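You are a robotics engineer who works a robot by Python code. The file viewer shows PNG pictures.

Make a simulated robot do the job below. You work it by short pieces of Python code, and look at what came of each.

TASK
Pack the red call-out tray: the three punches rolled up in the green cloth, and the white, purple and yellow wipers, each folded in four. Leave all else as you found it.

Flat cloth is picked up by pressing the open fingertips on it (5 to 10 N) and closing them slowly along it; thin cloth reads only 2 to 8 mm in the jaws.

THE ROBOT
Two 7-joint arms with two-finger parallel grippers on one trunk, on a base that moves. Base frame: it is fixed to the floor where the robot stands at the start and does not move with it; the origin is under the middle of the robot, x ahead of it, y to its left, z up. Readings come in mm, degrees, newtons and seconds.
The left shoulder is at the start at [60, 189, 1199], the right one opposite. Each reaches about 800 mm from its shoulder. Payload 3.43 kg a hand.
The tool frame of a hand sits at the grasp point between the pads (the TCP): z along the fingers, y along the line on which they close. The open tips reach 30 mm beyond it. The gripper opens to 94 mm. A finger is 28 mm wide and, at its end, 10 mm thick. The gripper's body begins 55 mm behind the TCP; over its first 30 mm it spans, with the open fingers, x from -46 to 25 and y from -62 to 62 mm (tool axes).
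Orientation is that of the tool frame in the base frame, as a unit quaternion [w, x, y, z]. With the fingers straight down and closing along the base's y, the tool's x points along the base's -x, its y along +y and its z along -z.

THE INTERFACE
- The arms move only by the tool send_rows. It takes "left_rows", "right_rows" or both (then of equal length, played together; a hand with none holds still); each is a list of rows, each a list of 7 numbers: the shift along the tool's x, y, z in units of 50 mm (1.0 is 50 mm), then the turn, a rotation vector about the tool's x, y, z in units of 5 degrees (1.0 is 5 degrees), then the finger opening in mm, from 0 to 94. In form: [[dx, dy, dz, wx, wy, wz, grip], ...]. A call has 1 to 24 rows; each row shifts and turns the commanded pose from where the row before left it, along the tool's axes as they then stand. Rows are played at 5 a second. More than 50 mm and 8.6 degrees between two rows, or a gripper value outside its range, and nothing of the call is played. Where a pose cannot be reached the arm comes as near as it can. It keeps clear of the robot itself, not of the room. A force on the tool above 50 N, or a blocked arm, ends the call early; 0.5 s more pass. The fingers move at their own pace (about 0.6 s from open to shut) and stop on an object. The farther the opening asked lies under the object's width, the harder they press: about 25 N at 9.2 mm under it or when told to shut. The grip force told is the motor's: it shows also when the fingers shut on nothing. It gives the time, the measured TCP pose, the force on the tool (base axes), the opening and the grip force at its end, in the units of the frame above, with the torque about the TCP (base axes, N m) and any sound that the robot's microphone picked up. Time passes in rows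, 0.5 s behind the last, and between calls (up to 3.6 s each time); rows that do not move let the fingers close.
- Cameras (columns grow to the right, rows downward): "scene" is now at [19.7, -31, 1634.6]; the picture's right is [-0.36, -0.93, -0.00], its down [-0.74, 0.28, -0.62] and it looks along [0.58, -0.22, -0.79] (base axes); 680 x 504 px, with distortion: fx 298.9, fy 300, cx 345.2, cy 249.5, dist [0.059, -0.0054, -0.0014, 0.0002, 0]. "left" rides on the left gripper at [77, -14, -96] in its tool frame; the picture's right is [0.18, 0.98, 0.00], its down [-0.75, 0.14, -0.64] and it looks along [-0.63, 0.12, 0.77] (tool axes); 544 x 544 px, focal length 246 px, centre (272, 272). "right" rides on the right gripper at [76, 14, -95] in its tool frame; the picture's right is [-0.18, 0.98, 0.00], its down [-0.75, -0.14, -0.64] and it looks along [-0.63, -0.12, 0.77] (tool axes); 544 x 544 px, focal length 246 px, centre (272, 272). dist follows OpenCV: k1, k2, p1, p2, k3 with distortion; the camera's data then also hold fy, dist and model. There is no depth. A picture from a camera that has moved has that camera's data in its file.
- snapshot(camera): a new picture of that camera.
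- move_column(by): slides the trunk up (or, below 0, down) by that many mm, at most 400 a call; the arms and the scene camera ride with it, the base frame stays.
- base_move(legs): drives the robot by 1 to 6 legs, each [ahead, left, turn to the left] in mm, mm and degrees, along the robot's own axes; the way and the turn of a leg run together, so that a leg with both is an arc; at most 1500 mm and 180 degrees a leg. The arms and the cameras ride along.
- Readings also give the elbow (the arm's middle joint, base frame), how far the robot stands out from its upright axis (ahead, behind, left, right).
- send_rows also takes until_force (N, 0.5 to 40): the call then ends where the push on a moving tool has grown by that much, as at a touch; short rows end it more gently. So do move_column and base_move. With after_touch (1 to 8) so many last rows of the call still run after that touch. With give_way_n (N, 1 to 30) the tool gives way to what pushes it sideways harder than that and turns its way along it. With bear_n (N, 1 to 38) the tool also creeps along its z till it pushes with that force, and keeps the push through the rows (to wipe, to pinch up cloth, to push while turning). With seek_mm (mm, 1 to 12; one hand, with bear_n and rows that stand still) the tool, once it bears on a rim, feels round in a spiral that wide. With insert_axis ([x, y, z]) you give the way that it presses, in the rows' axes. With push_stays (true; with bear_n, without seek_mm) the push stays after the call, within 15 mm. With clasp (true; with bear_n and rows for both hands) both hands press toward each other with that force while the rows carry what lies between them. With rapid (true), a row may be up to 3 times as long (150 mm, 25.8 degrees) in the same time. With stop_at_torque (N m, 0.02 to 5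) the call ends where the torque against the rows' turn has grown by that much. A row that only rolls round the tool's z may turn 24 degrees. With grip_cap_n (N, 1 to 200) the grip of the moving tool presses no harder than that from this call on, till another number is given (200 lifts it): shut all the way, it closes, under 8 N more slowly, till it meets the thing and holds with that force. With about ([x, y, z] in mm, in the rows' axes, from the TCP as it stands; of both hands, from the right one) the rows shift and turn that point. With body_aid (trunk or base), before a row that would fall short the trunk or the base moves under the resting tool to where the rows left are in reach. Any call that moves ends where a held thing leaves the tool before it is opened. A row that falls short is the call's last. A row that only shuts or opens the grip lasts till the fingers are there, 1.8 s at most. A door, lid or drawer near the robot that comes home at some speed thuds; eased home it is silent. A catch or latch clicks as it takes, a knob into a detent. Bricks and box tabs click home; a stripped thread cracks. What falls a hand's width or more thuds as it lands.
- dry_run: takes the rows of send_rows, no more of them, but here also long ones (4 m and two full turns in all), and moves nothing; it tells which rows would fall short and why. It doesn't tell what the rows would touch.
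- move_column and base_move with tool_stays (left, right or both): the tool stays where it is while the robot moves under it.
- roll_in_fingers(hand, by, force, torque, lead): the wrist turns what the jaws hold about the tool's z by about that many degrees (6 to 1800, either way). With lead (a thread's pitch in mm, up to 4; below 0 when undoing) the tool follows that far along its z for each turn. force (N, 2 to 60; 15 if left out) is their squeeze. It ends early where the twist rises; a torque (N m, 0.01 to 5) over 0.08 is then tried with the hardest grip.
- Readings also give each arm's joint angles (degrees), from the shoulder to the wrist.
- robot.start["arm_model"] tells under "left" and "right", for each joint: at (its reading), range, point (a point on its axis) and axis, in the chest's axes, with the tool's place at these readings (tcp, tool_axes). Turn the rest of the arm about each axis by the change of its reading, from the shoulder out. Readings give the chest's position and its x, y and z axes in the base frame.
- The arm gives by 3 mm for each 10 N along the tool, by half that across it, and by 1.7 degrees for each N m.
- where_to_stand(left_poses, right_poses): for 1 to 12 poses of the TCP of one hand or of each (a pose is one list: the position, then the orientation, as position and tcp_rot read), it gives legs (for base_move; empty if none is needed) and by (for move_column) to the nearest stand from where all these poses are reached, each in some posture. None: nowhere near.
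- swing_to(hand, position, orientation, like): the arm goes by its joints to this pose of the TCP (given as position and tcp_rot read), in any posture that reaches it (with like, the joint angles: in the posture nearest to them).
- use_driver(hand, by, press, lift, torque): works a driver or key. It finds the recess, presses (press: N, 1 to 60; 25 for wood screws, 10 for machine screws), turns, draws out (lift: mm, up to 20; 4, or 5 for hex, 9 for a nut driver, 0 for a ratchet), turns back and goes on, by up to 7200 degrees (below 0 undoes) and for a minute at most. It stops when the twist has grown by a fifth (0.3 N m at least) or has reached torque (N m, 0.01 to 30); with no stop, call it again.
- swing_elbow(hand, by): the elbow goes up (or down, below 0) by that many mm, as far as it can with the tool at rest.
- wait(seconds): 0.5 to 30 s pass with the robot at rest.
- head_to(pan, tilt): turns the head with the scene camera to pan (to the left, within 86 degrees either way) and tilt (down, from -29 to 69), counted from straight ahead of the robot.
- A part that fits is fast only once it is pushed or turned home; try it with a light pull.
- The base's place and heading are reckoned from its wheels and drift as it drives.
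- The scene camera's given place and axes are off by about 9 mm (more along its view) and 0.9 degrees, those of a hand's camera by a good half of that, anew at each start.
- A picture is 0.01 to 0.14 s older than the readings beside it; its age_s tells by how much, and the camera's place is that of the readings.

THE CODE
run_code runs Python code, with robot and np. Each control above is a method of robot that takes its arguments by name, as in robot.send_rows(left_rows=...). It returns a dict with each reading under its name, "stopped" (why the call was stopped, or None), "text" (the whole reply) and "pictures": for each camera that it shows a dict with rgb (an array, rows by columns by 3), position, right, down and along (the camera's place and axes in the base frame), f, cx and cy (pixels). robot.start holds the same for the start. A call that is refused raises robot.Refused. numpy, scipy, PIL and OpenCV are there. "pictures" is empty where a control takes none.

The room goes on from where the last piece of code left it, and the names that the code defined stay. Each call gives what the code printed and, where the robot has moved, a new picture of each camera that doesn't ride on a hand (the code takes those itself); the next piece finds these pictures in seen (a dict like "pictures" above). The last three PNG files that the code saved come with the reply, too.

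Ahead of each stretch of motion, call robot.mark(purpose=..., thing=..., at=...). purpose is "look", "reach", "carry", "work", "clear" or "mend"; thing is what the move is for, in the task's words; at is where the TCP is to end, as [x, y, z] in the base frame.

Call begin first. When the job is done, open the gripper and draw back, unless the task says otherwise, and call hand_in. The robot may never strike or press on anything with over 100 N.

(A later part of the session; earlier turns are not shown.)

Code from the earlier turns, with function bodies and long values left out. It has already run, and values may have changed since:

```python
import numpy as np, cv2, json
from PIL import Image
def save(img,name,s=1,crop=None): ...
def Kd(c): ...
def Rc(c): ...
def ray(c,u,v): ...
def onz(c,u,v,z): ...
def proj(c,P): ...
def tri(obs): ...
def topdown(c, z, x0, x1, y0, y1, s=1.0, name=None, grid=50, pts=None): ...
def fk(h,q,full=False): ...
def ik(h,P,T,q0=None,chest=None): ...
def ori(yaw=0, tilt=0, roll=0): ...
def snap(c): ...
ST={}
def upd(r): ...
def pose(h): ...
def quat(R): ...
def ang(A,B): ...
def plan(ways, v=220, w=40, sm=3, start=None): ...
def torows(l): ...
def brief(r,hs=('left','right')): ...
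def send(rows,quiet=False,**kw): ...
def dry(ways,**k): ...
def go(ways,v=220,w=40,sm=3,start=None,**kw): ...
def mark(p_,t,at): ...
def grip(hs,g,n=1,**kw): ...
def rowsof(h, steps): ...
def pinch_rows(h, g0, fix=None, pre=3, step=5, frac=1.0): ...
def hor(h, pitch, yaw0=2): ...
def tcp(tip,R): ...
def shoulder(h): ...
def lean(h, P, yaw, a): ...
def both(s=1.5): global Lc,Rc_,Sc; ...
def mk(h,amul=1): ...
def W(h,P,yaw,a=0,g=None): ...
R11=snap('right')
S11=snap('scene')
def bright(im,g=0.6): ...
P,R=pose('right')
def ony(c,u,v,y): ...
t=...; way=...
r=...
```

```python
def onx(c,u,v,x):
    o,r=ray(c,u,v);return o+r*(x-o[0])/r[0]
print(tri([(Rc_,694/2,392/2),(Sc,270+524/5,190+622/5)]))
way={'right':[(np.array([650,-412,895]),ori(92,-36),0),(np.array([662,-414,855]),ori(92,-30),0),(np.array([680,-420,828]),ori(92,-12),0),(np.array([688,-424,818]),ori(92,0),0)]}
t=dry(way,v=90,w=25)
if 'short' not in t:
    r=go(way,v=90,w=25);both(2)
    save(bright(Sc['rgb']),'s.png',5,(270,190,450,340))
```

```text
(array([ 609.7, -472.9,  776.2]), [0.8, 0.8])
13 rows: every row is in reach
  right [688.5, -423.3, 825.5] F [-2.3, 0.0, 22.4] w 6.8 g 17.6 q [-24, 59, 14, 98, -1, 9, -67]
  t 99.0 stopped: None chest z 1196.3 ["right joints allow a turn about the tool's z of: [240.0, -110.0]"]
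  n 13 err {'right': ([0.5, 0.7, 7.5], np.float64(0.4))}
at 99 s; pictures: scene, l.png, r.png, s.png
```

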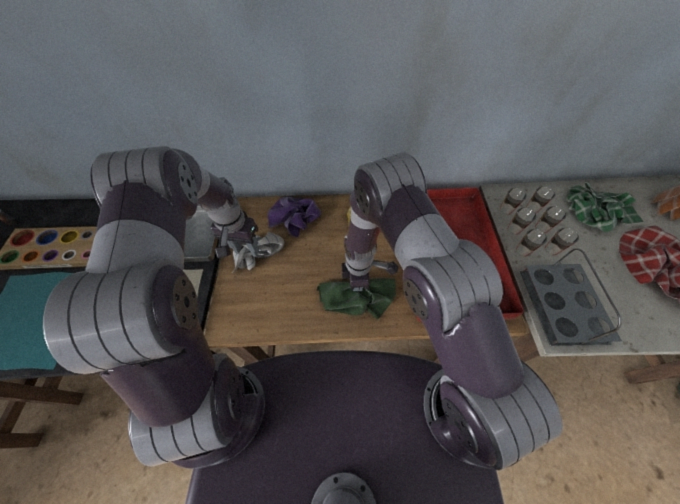

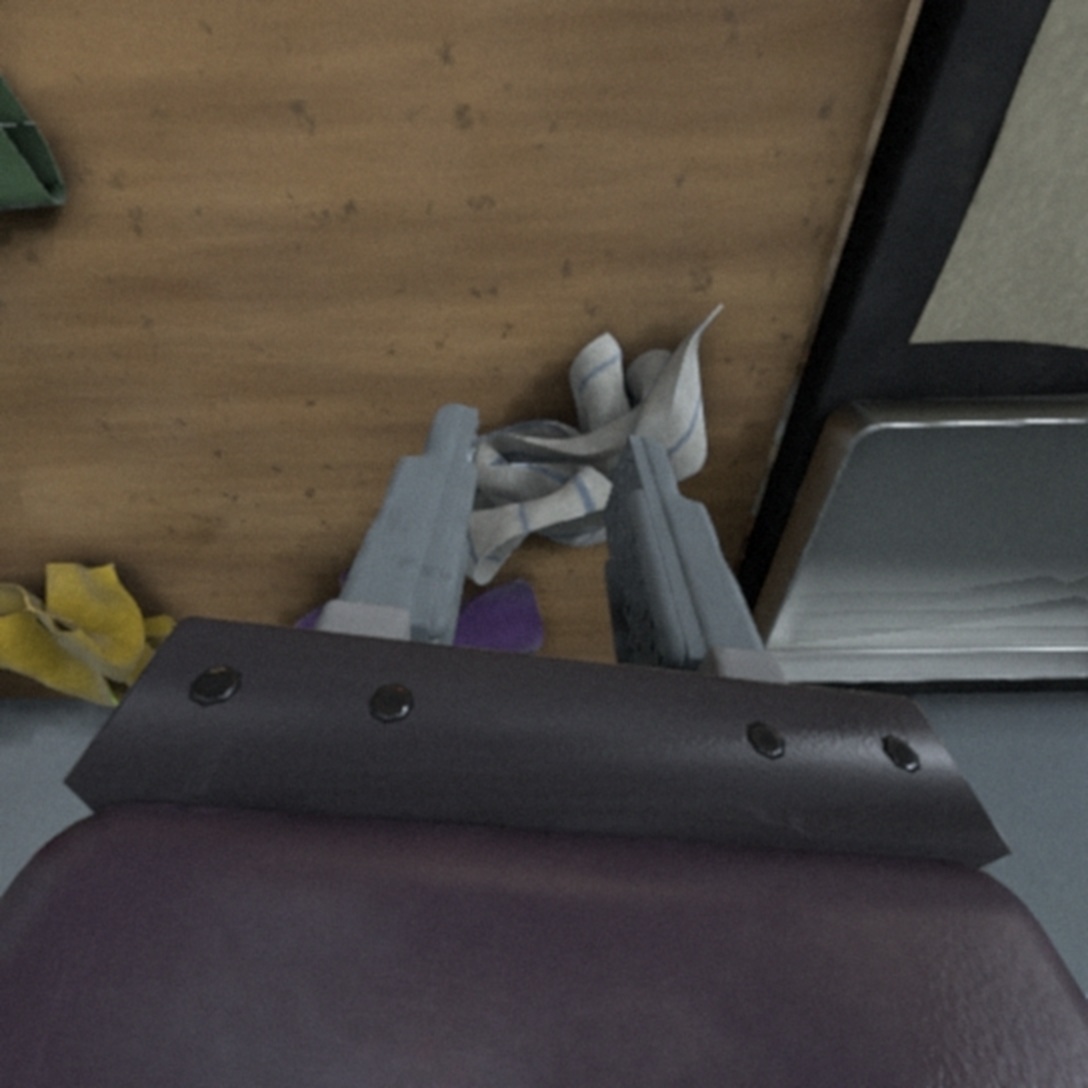

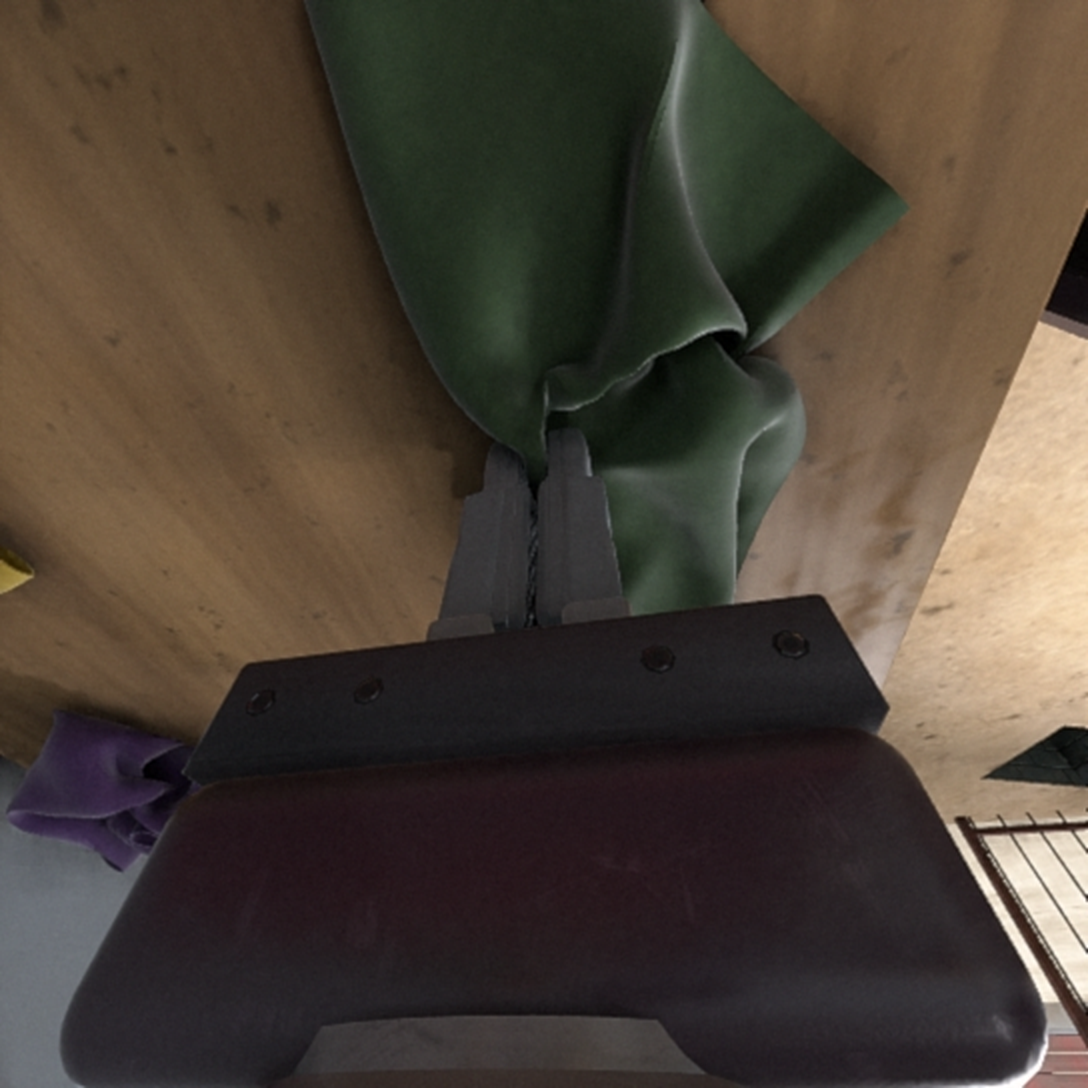

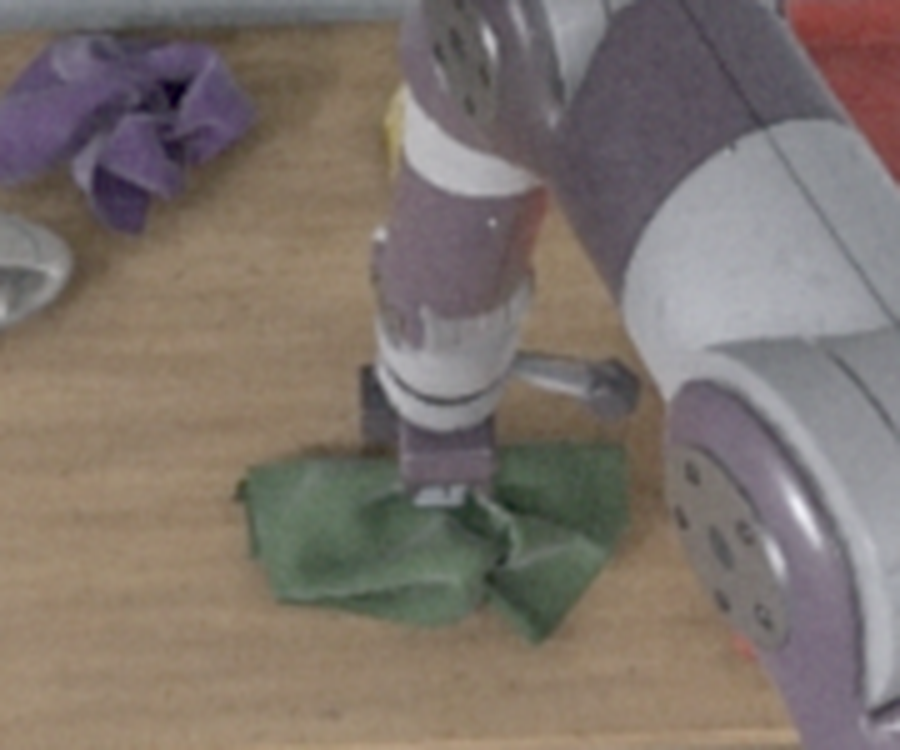

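```python
mark('mend','grey punch',[655,-805,815])
way={'right':[W('right',[688,-424,826],92,0,8),W('right',[688,-424,834],92,0,36),W('right',[688,-430,890],88,0,40),W('right',[680,-620,915],25,0,36),W('right',[660,-795,900],-42,0,34)]}
t=dry(way,v=[40,60,150,220,220])
if 'short' not in t:
    r=go(way,v=[40,60,150,220,220]);both(2)
    save(bright(Sc['rgb']),'s.png',5,(290,230,540,340))
    topdown(dict(Rc_,rgb=bright(Rc_['rgb'])),791,560,800,-900,-680,4,'a.png',pts=[pose('right')[0]])
```

```text
22 rows: every row is in reach
  right [659.3, -794.9, 890.8] F [-0.3, 0.2, -1.0] w 33.7 g 0.1 q [35, 48, 13, 103, 2, 16, 5]
  t 104.5 stopped: None chest z 1196.4 ["right joints allow a turn about the tool's z of: [170.0, -180.0]"]
  n 22 err {'right': ([-0.7, 0.1, -9.2], np.float64(0.5))}
at 105 s; pictures: scene, r.png, s.png, a.png
```

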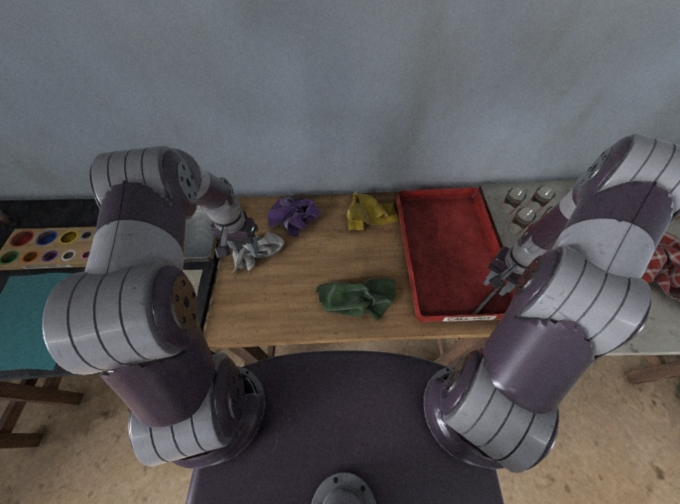

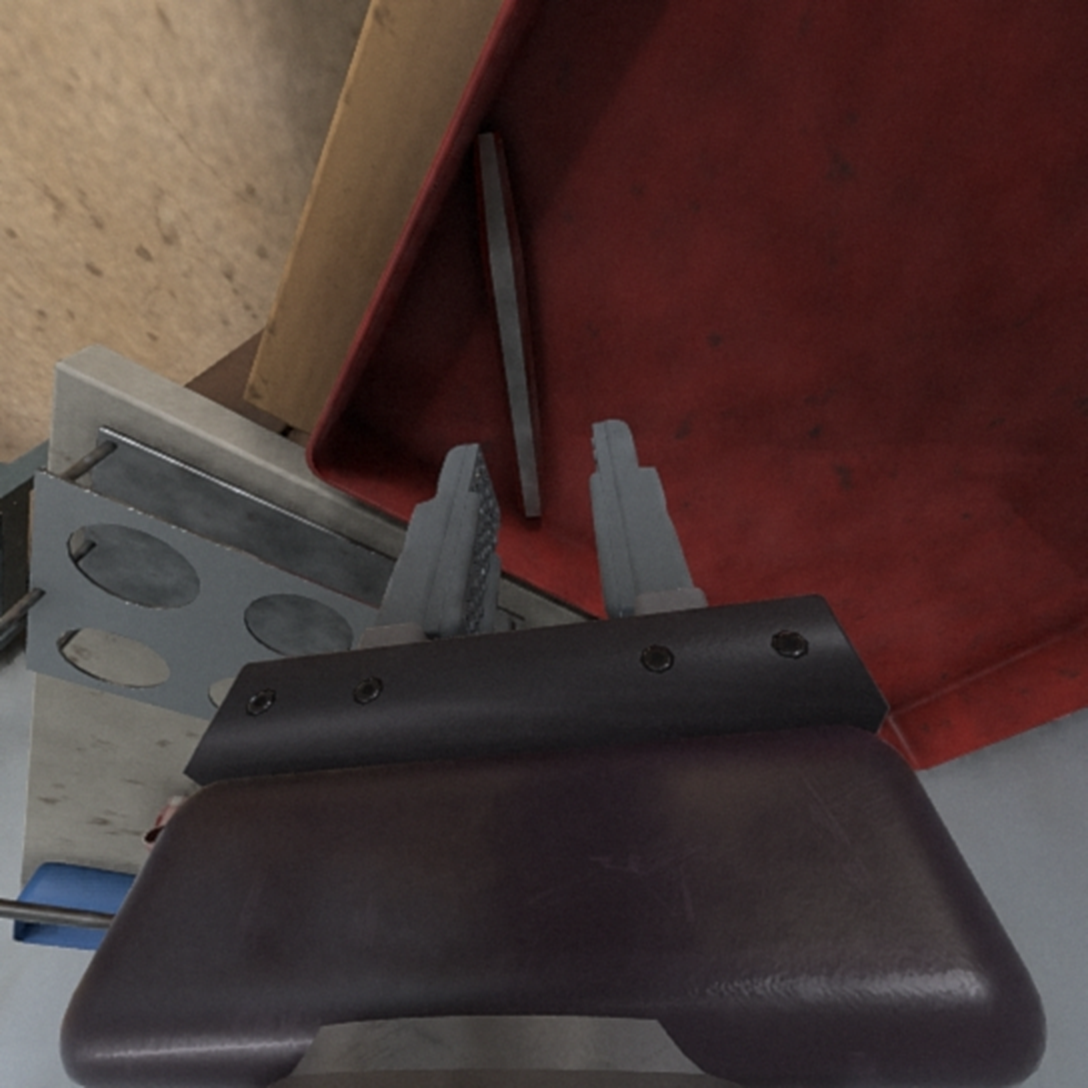

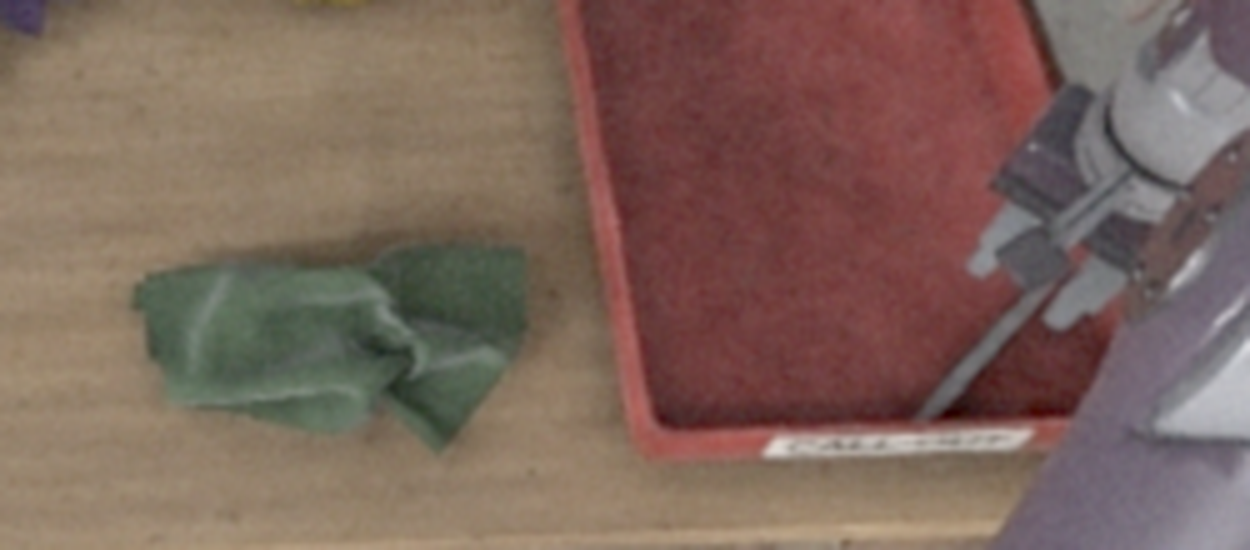

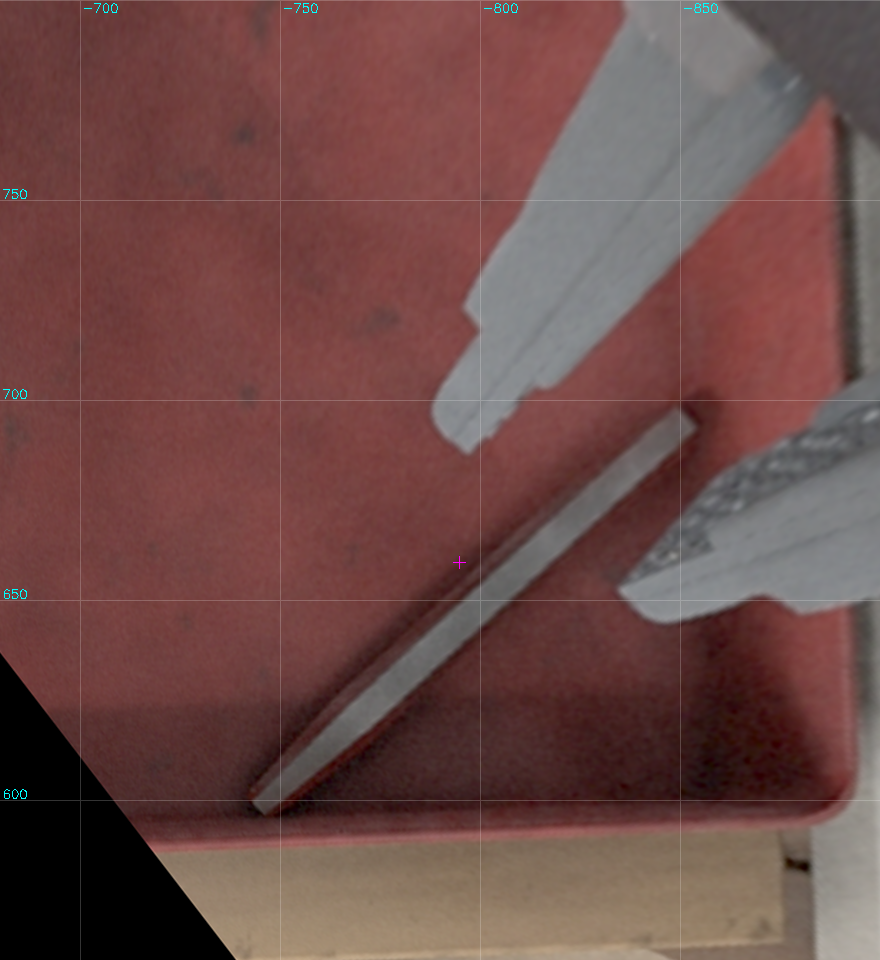

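```python
way={'right':[W('right',[640,-680,905],15,0,34),W('right',[615,-495,875],92,0,30)],
     'left':[W('left',[690,-210,905],-42,0,34),W('left',[625,-325,875],-88,0,30)]}
t=dry(way,v=220,w=42)
if 'short' not in t:
    mark('mend','loose end of the green cloth',[605,-480,812])
    r=go(way,v=220,w=42);both(2)
def two(z,x0,x1,y0,y1,s,name='c.png',vert=True,g=0.7,pts=None):
    pts=[pose('left')[0],pose('right')[0]]+(pts or [])
    out=[]
    for c in (Lc,Rc_):
        topdown(dict(c,rgb=bright(c['rgb'],g)),z,x0,x1,y0,y1,s,'/tmp/a.bmp',pts=pts);out.append(np.array(Image.open('/tmp/a.bmp')))
    Image.fromarray((np.vstack if vert else np.hstack)(out)).save(name)
two(784,550,750,-580,-260,3)
```

```text
18 rows: every row is in reach
  right [616.9, -496.3, 874.1] F [1.0, -1.0, 2.2] w 30.8 g 0.0 q [-17, 32, 39, 109, -22, 0, -54]
  left [625.1, -324.6, 875.0] F [0.0, 0.2, -0.1] w 31.0 g 0.1 q [-24, 18, 64, 86, 1, 13, -64]
  t 109.3 stopped: None chest z 1196.3 ["left joints allow a turn about the tool's z of: [100.0, -230.0]", "right joints allow a turn about the tool's z of: [360.0, -260.0]"]
  n 18 err {'right': ([1.9, -1.3, -0.9], np.float64(0.1)), 'left': ([0.1, 0.4, 0.0], np.float64(0.4))}
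at 109 s; pictures: scene, l.png, r.png, c.png
```

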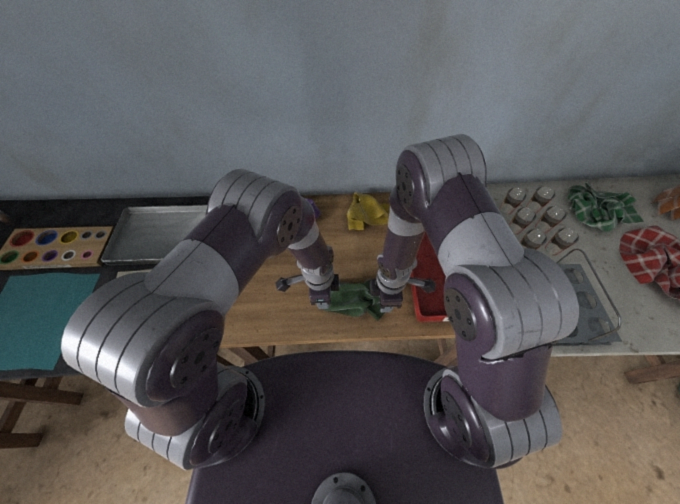

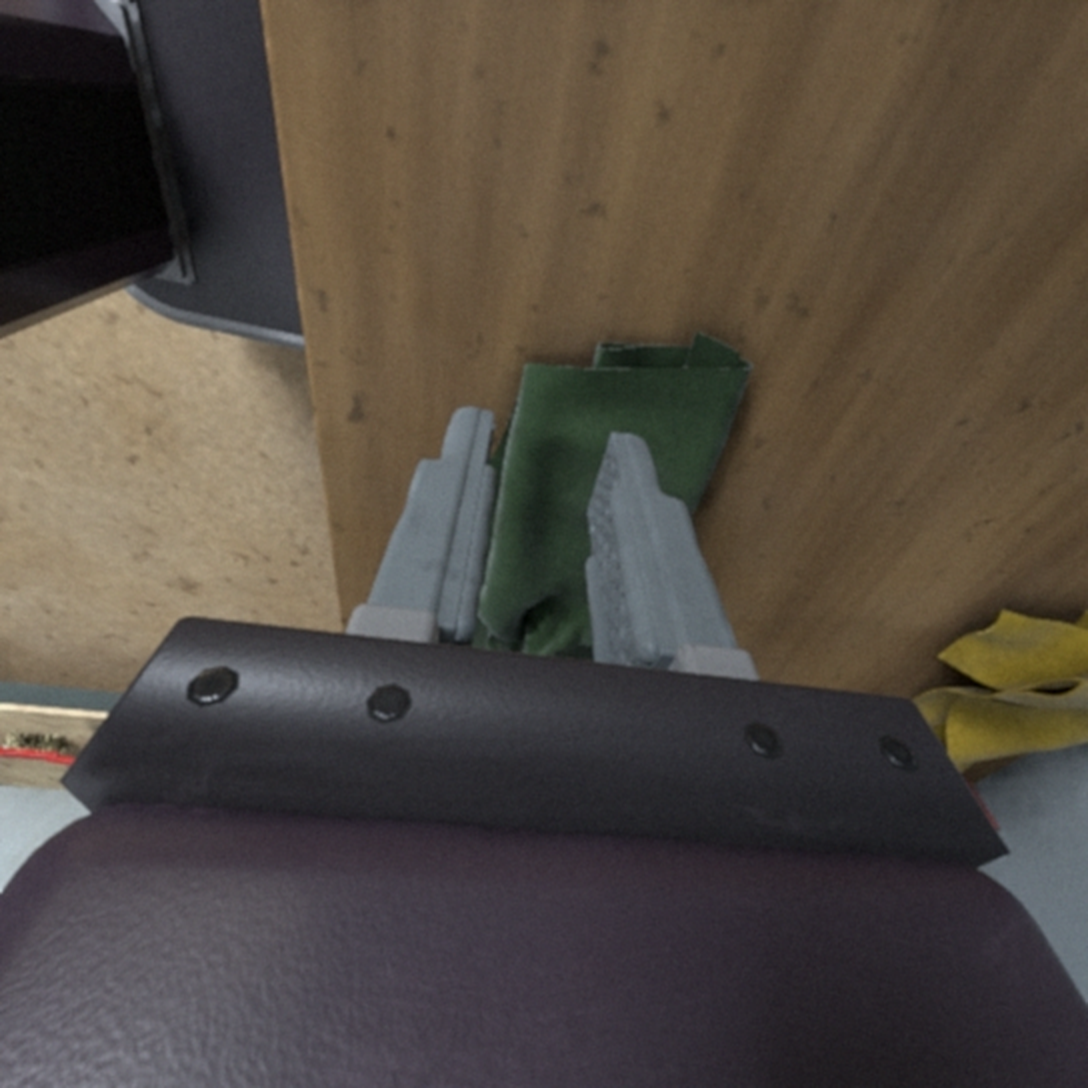

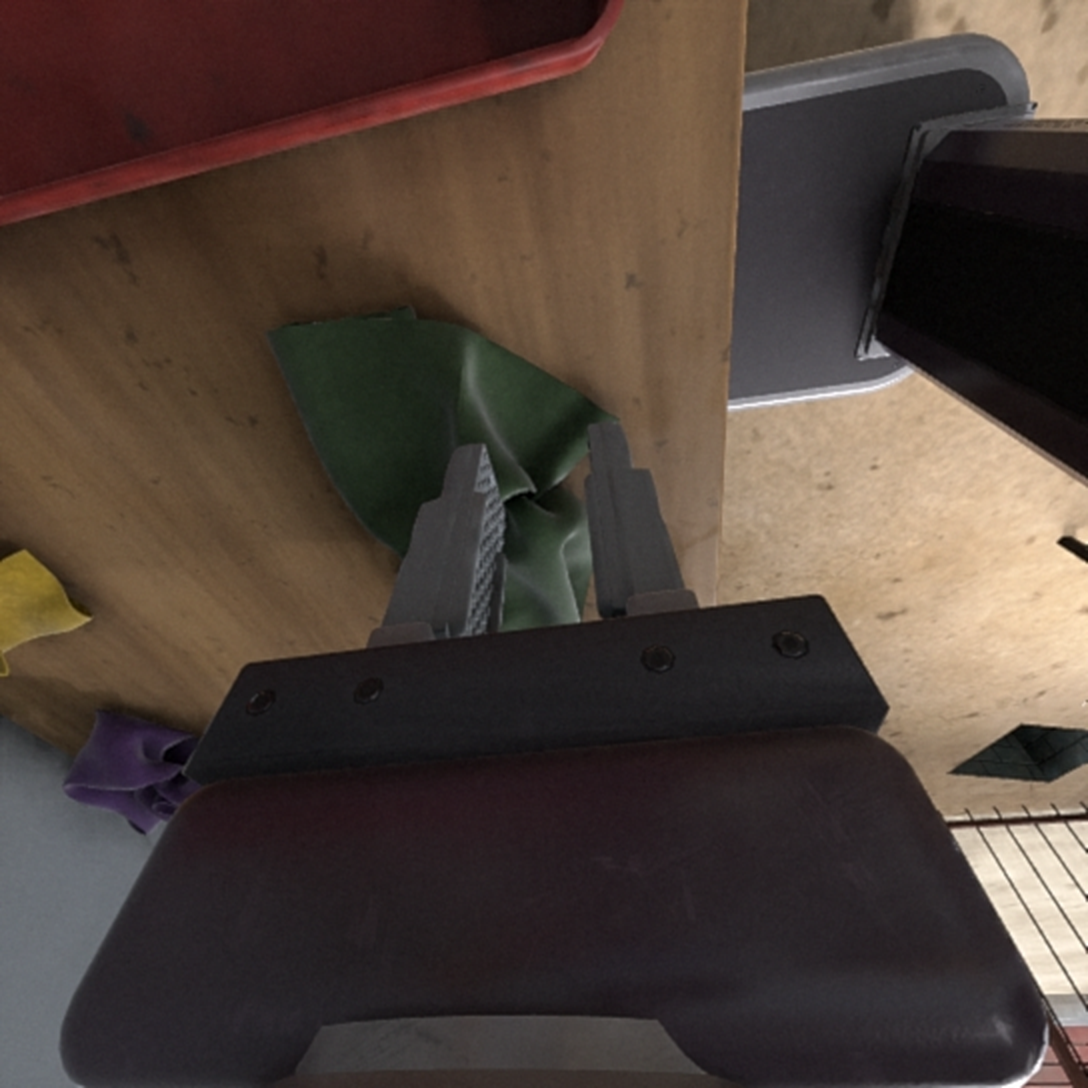

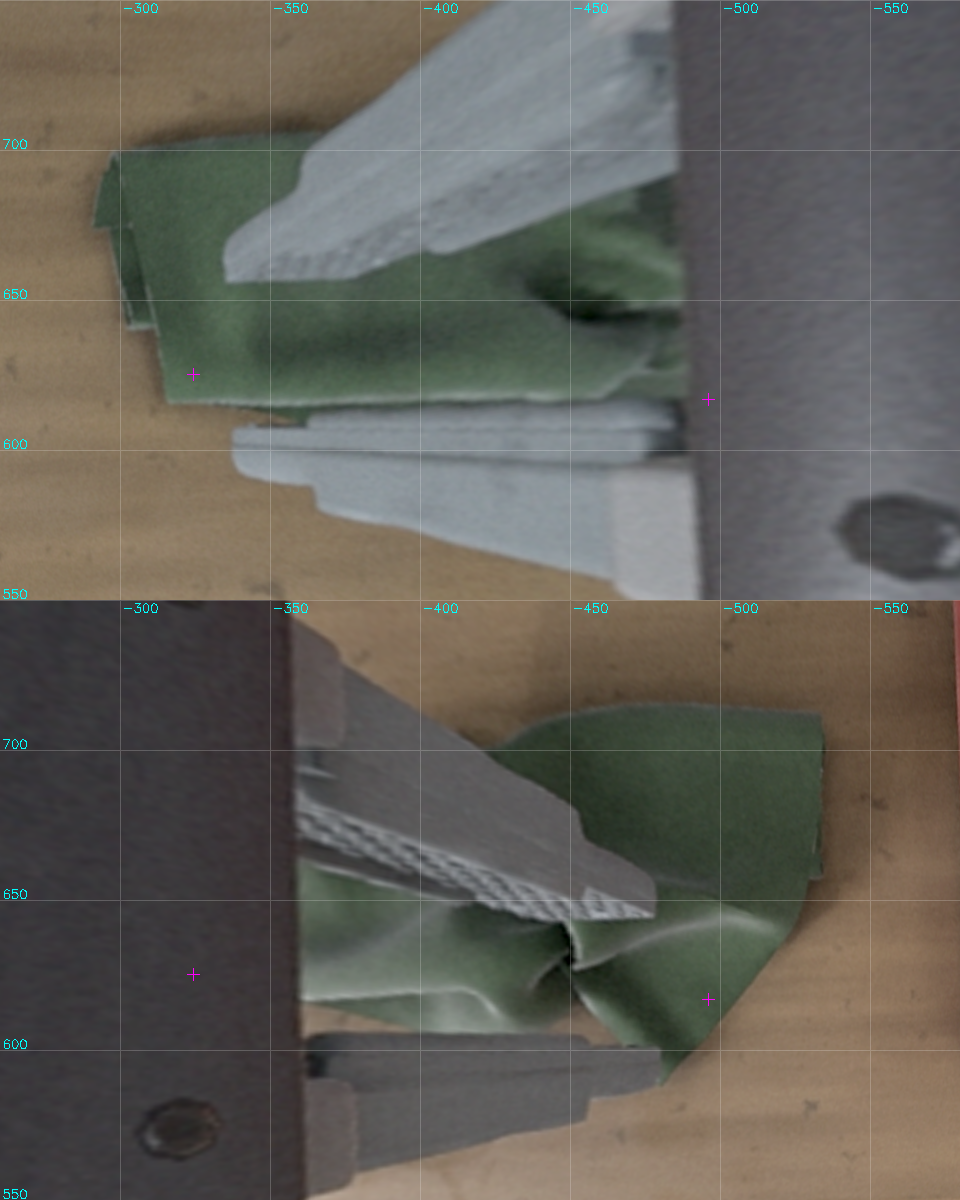

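```python
def press(h,g,n=7,tries=3):
    # bear down until the force is there
    f0=F0[h]
    for i in range(tries):
        r=send({h:[[0,0,0,0,0,0,g]]*3},bear_n=n,quiet=True)
        if -pose(h)[1][:,2]@(np.array(ST[h+'_ft_force'])-f0)>0.6*n or r['stopped']:break
    brief(r,[h]);return r
F0={}
def zero(hs=('left','right')):
    for h in hs:F0[h]=np.array(ST[h+'_ft_force'])
def pinch(h,g,fix=None,frac=1.0,n=7):
    press(h,g,n)
    r=send({h:pinch_rows(h,g,fix,pre=0,frac=frac)},bear_n=n);return ST[h+'_gripper_width']
zero()
r=go({'left':[W('left',[624.5,-330,815],-88,0,24)],'right':[W('right',[608,-482,815],92,0,26)]},v=100,sm=2)
print(pinch('right',26,[1,0,0],0.7))
print(pinch('left',24,[1,0,0],0.5))
both(2)
```

```text
left [624.4, -329.2, 815.3] F [-0.2, 0.1, -0.2] w 25.1 g 0.0 q [-25, 30, 66, 77, 0, 8, -63]
  right [607.6, -481.6, 815.1] F [1.1, -1.3, 2.4] w 26.6 g 0.1 q [-20, 31, 62, 87, -20, 1, -52]
  t 111.2 stopped: None chest z 1196.3 ["left joints allow a turn about the tool's z of: [270.0, -360.0]", "right joints allow a turn about the tool's z of: [360.0, -260.0]"]
  n 5 err {'left': ([-0.1, 0.8, 0.3], np.float64(0.4)), 'right': ([-0.4, 0.4, 0.1], np.float64(0.2))}
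  right [607.5, -481.7, 811.2] F [1.3, -1.3, 8.2] w 26.6 g 0.0 q [-20, 32, 62, 86, -20, 1, -52]
  t 113.8 stopped: None chest z 1196.4 ["right joints allow a turn about the tool's z of: [360.0, -260.0]"]
  right [614.8, -481.8, 811.0] F [0.0, -0.6, 6.8] w 1.8 g 25.1 q [-20, 34, 59, 86, -20, 1, -52]
  t 115.6 stopped: None chest z 1196.3 ["right joints allow a turn about the tool's z of: [360.0, -260.0]"]
1.8
  left [624.3, -329.3, 809.9] F [-0.4, 0.6, 6.8] w 24.9 g 0.1 q [-25, 31, 65, 76, 0, 7, -63]
  t 116.5 stopped: None chest z 1196.4 ["left joints allow a turn about the tool's z of: [270.0, -360.0]"]
  left [629.0, -329.5, 810.0] F [-0.6, 0.4, 6.0] w 7.3 g 8.5 q [-25, 32, 65, 76, -1, 7, -63]
  t 122.5 stopped: None chest z 1196.3 ["left joints allow a turn about the tool's z of: [270.0, -360.0]"]
7.3
at 123 s; pictures: scene, l.png, r.png
```

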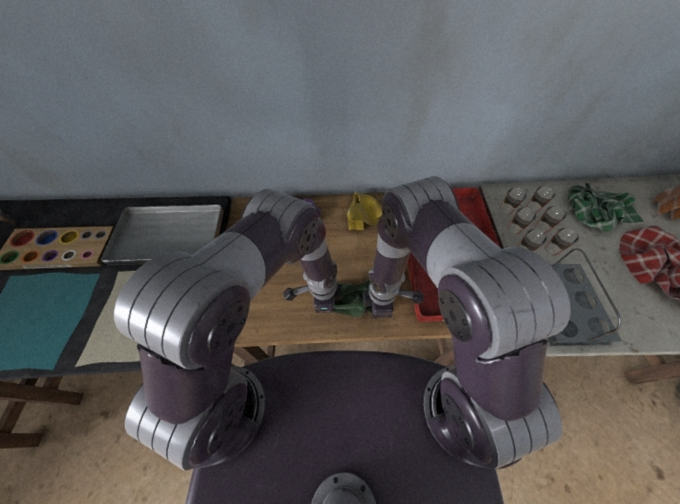

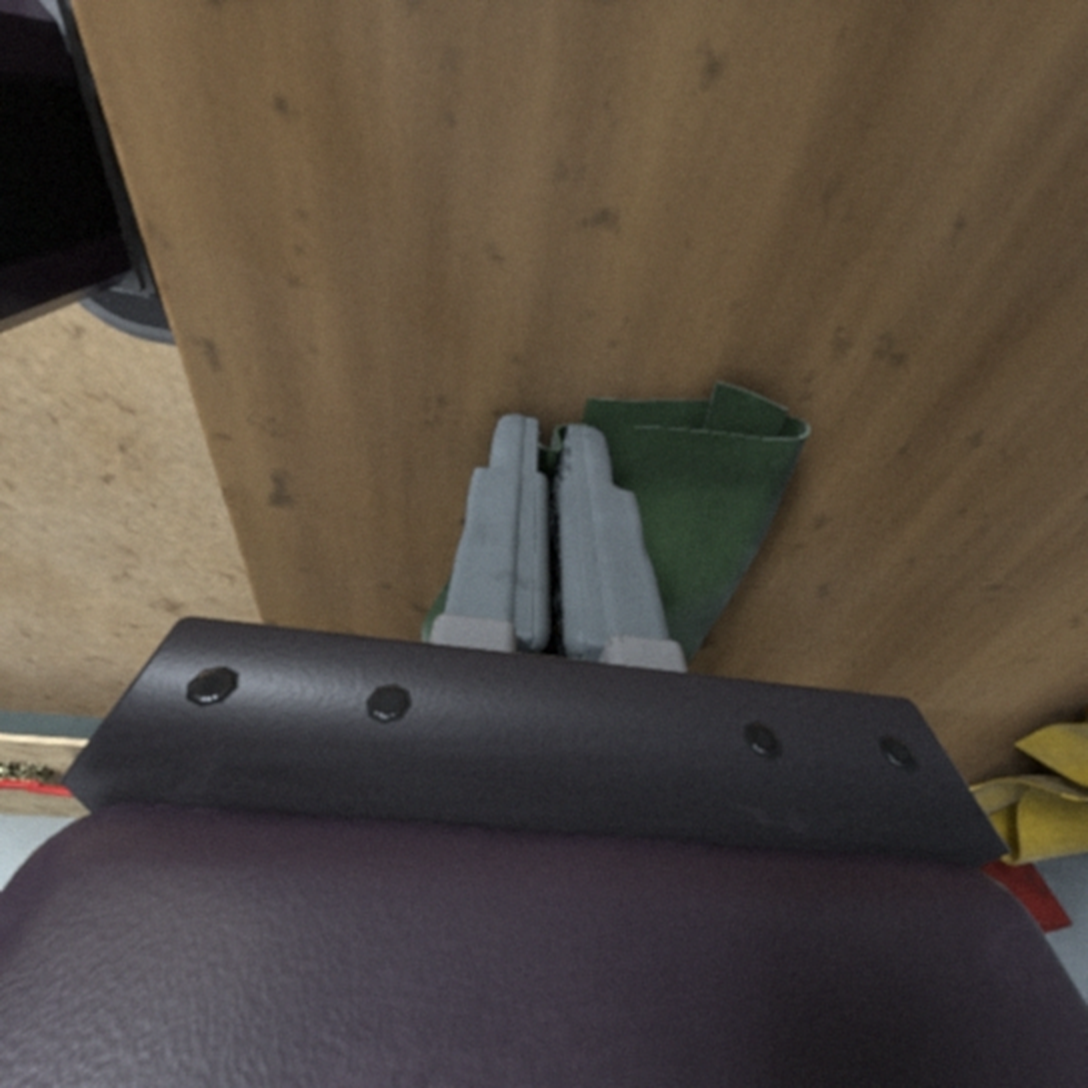

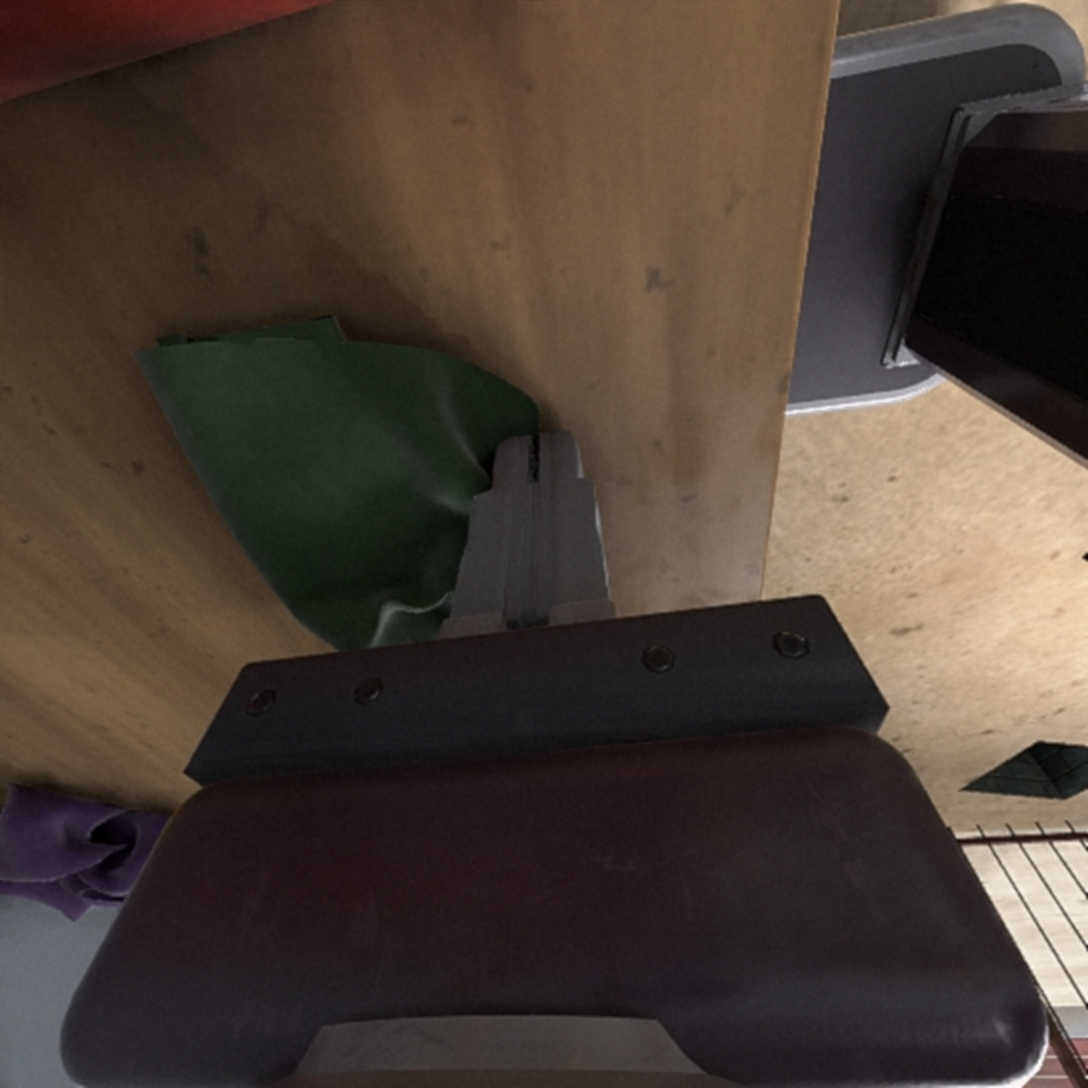

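```python
def T(h,tip,yaw,a=0,g=None):
    R=lean(h,tip,yaw,a);return (tcp(tip,R),R,g)
way={'left':[T('left',[634,-329,803],-88,0,0),T('left',[660,-327,835],-88,0),T('left',[700,-325,848],-88,0),T('left',[742,-323,828],-88,0),T('left',[768,-322,792],-88,0)],
     'right':[T('right',[620,-488,815],92,0,0),T('right',[655,-500,870],92,0),T('right',[715,-510,895],92,0),T('right',[790,-515,860],92,0),T('right',[838,-516,790],92,0)]}
t=dry(way,v=120)
if 'short' not in t:
    mark('mend','green cloth: open the outer turn',way['right'][-1][0])
    r=go(way,v=120);both(2)
    save(bright(Sc['rgb']),'s.png',5,(270,200,450,340))
```

```text
16 rows: every row is in reach
  left [768.9, -321.2, 819.0] F [0.0, -0.1, 0.2] w 6.8 g 7.4 q [-16, 50, 46, 55, 0, 29, -72]
  right [838.6, -516.9, 818.5] F [1.0, -0.7, 2.4] w 1.8 g 25.6 q [-7, 83, -11, 76, 0, 33, -85]
  t 126.4 stopped: None chest z 1196.4 ["left joints allow a turn about the tool's z of: [100.0, -240.0]", "right joints allow a turn about the tool's z of: [250.0, -80.0]"]
  n 16 err {'left': ([0.9, 0.8, -3.0], np.float64(0.4)), 'right': ([0.6, -0.9, -1.5], np.float64(0.2))}
at 126 s; pictures: scene, l.png, r.png, s.png
```

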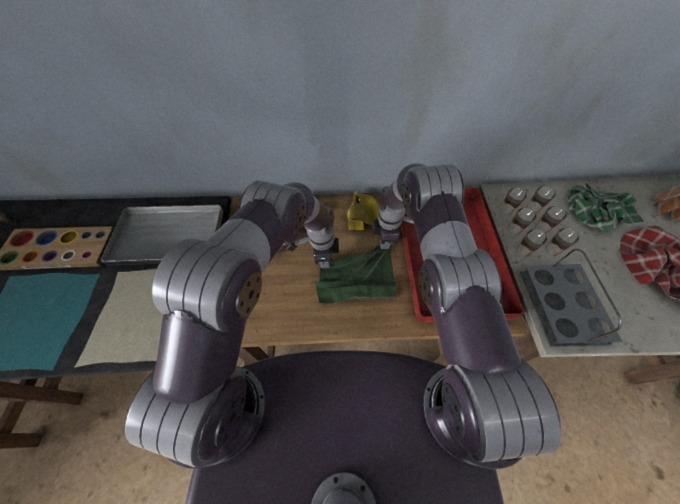

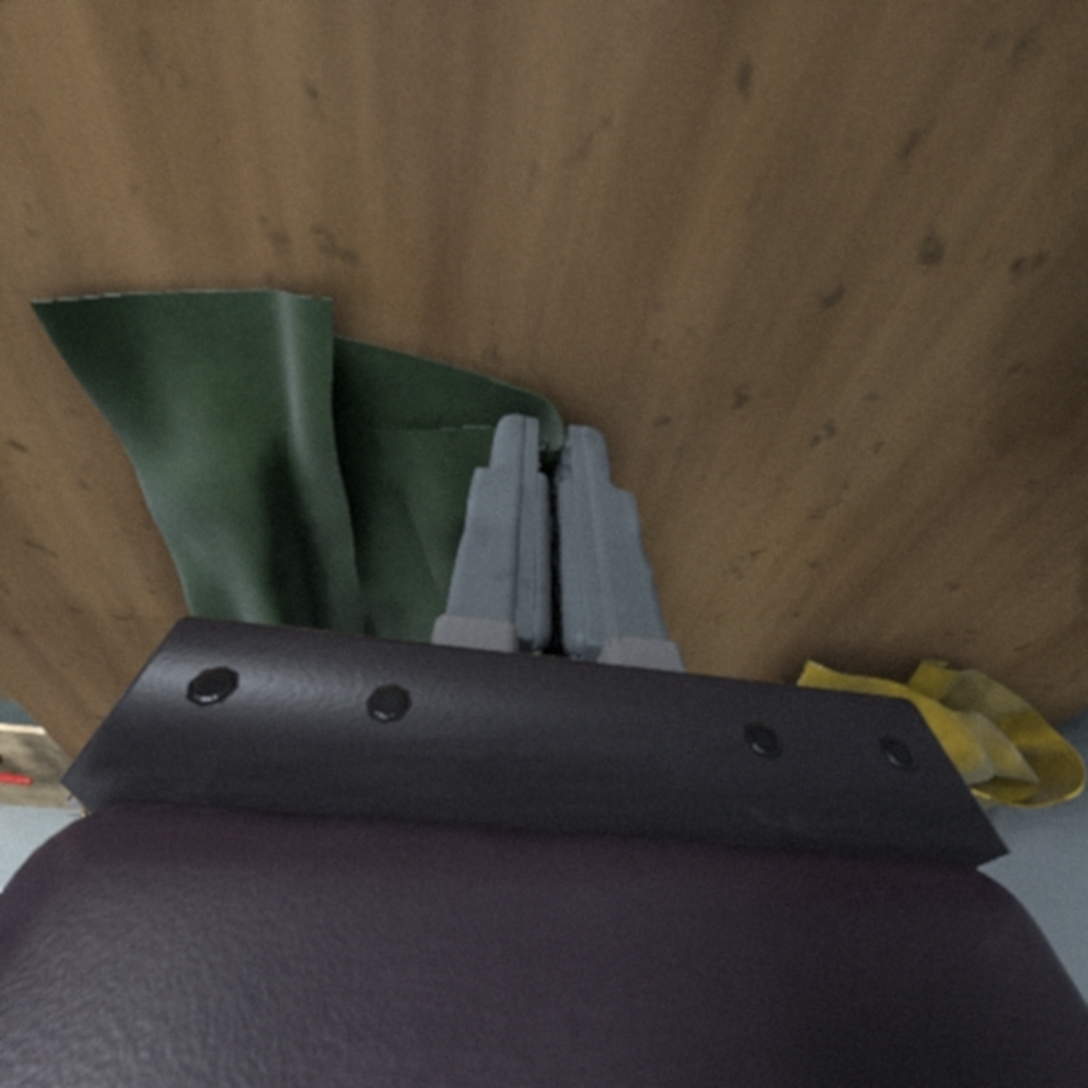

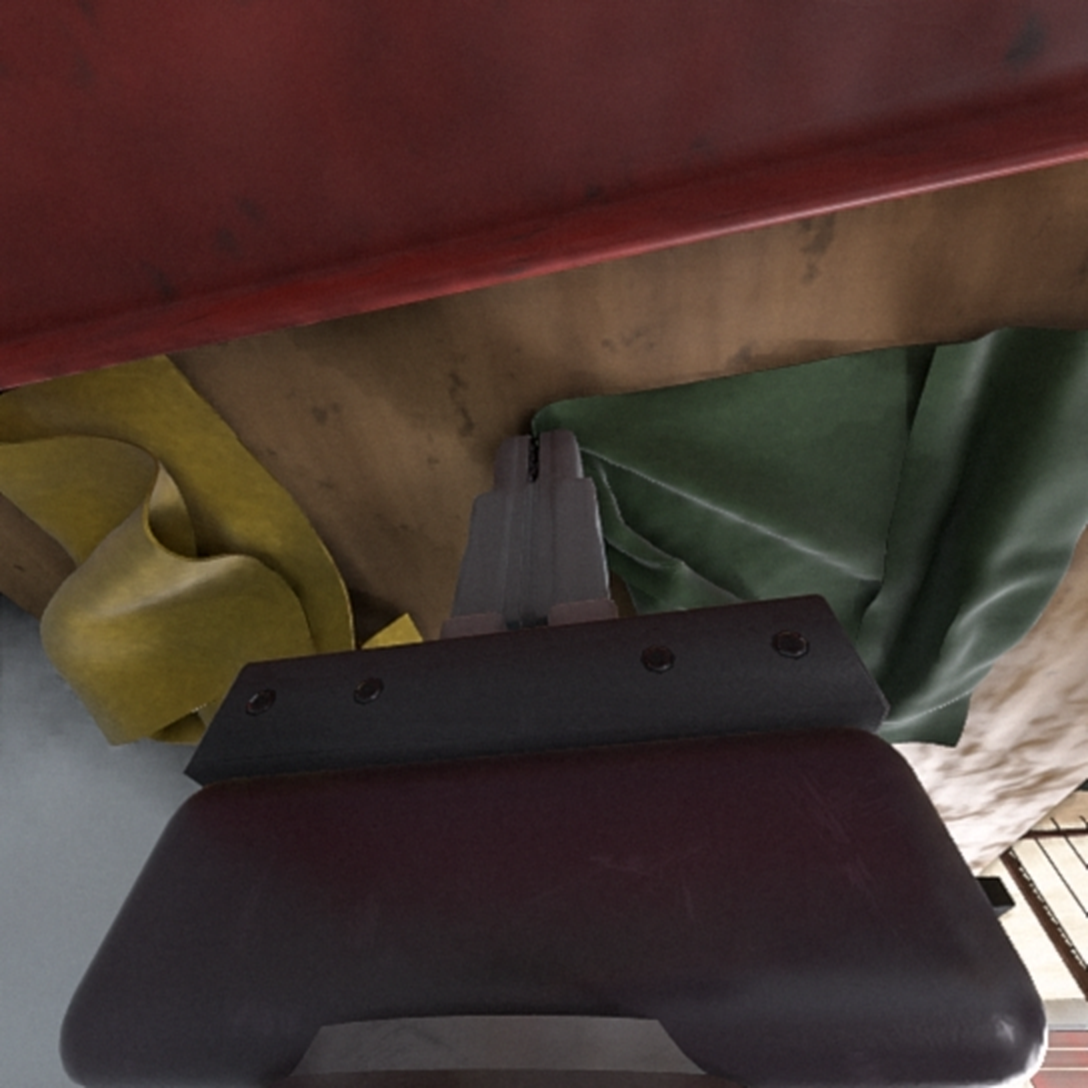

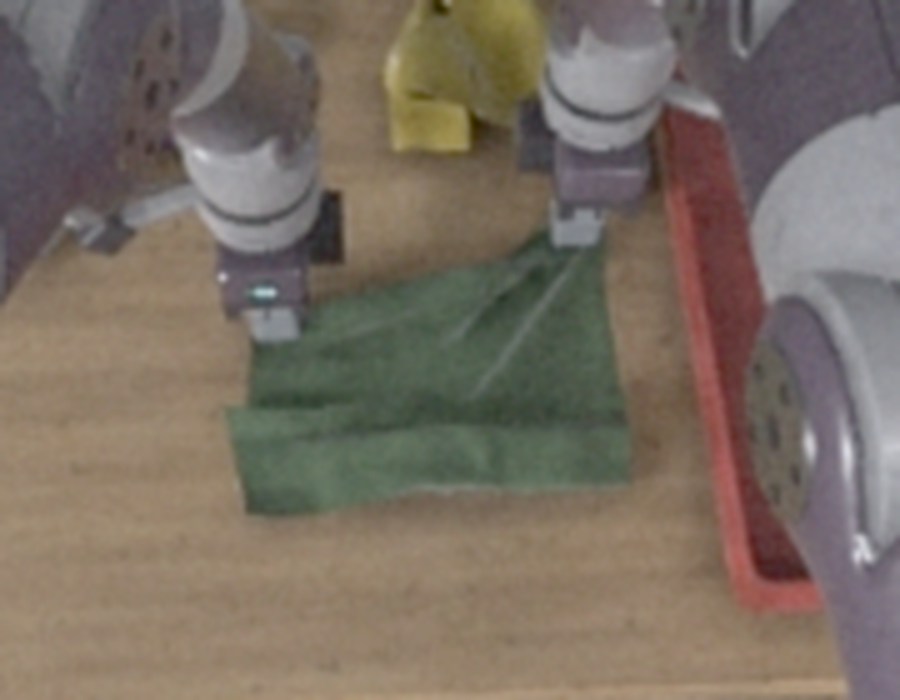

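```python
PL=pose('left')[0];PR=pose('right')[0]
way={'left':[W('left',PL+[6,0,2],-88,0,22),W('left',PL+[16,0,8],-88,0,30),W('left',PL+[12,0,45],-88,0,30),W('left',[735,-305,872],-88,0,50)],
     'right':[W('right',PR+[6,0,1],92,0,20),W('right',PR+[22,0,4],92,0,26),W('right',PR+[15,0,45],92,0,30),W('right',[700,-530,872],92,0,50)]}
mark('mend','inner flap of the green cloth',[685,-515,812])
r=go(way,v=[40,60,140,200],sm=2);both(2)
two(784,600,900,-580,-260,2.5)
```

```text
left [734.5, -305.7, 872.2] F [-0.2, 0.2, 0.0] w 50.8 g 0.1 q [-16, 34, 52, 69, -1, 26, -71]
  right [700.3, -529.6, 872.6] F [0.9, -1.0, 2.2] w 50.6 g 0.1 q [-8, 56, 0, 116, 2, 7, -87]
  t 128.7 stopped: None chest z 1196.4 ["left joints allow a turn about the tool's z of: [100.0, -240.0]", "right joints allow a turn about the tool's z of: [260.0, -90.0]"]
  n 9 err {'left': ([-0.5, -0.7, 0.2], np.float64(0.5)), 'right': ([0.3, 0.4, 0.6], np.float64(0.5))}
at 129 s; pictures: scene, l.png, r.png, c.png
```

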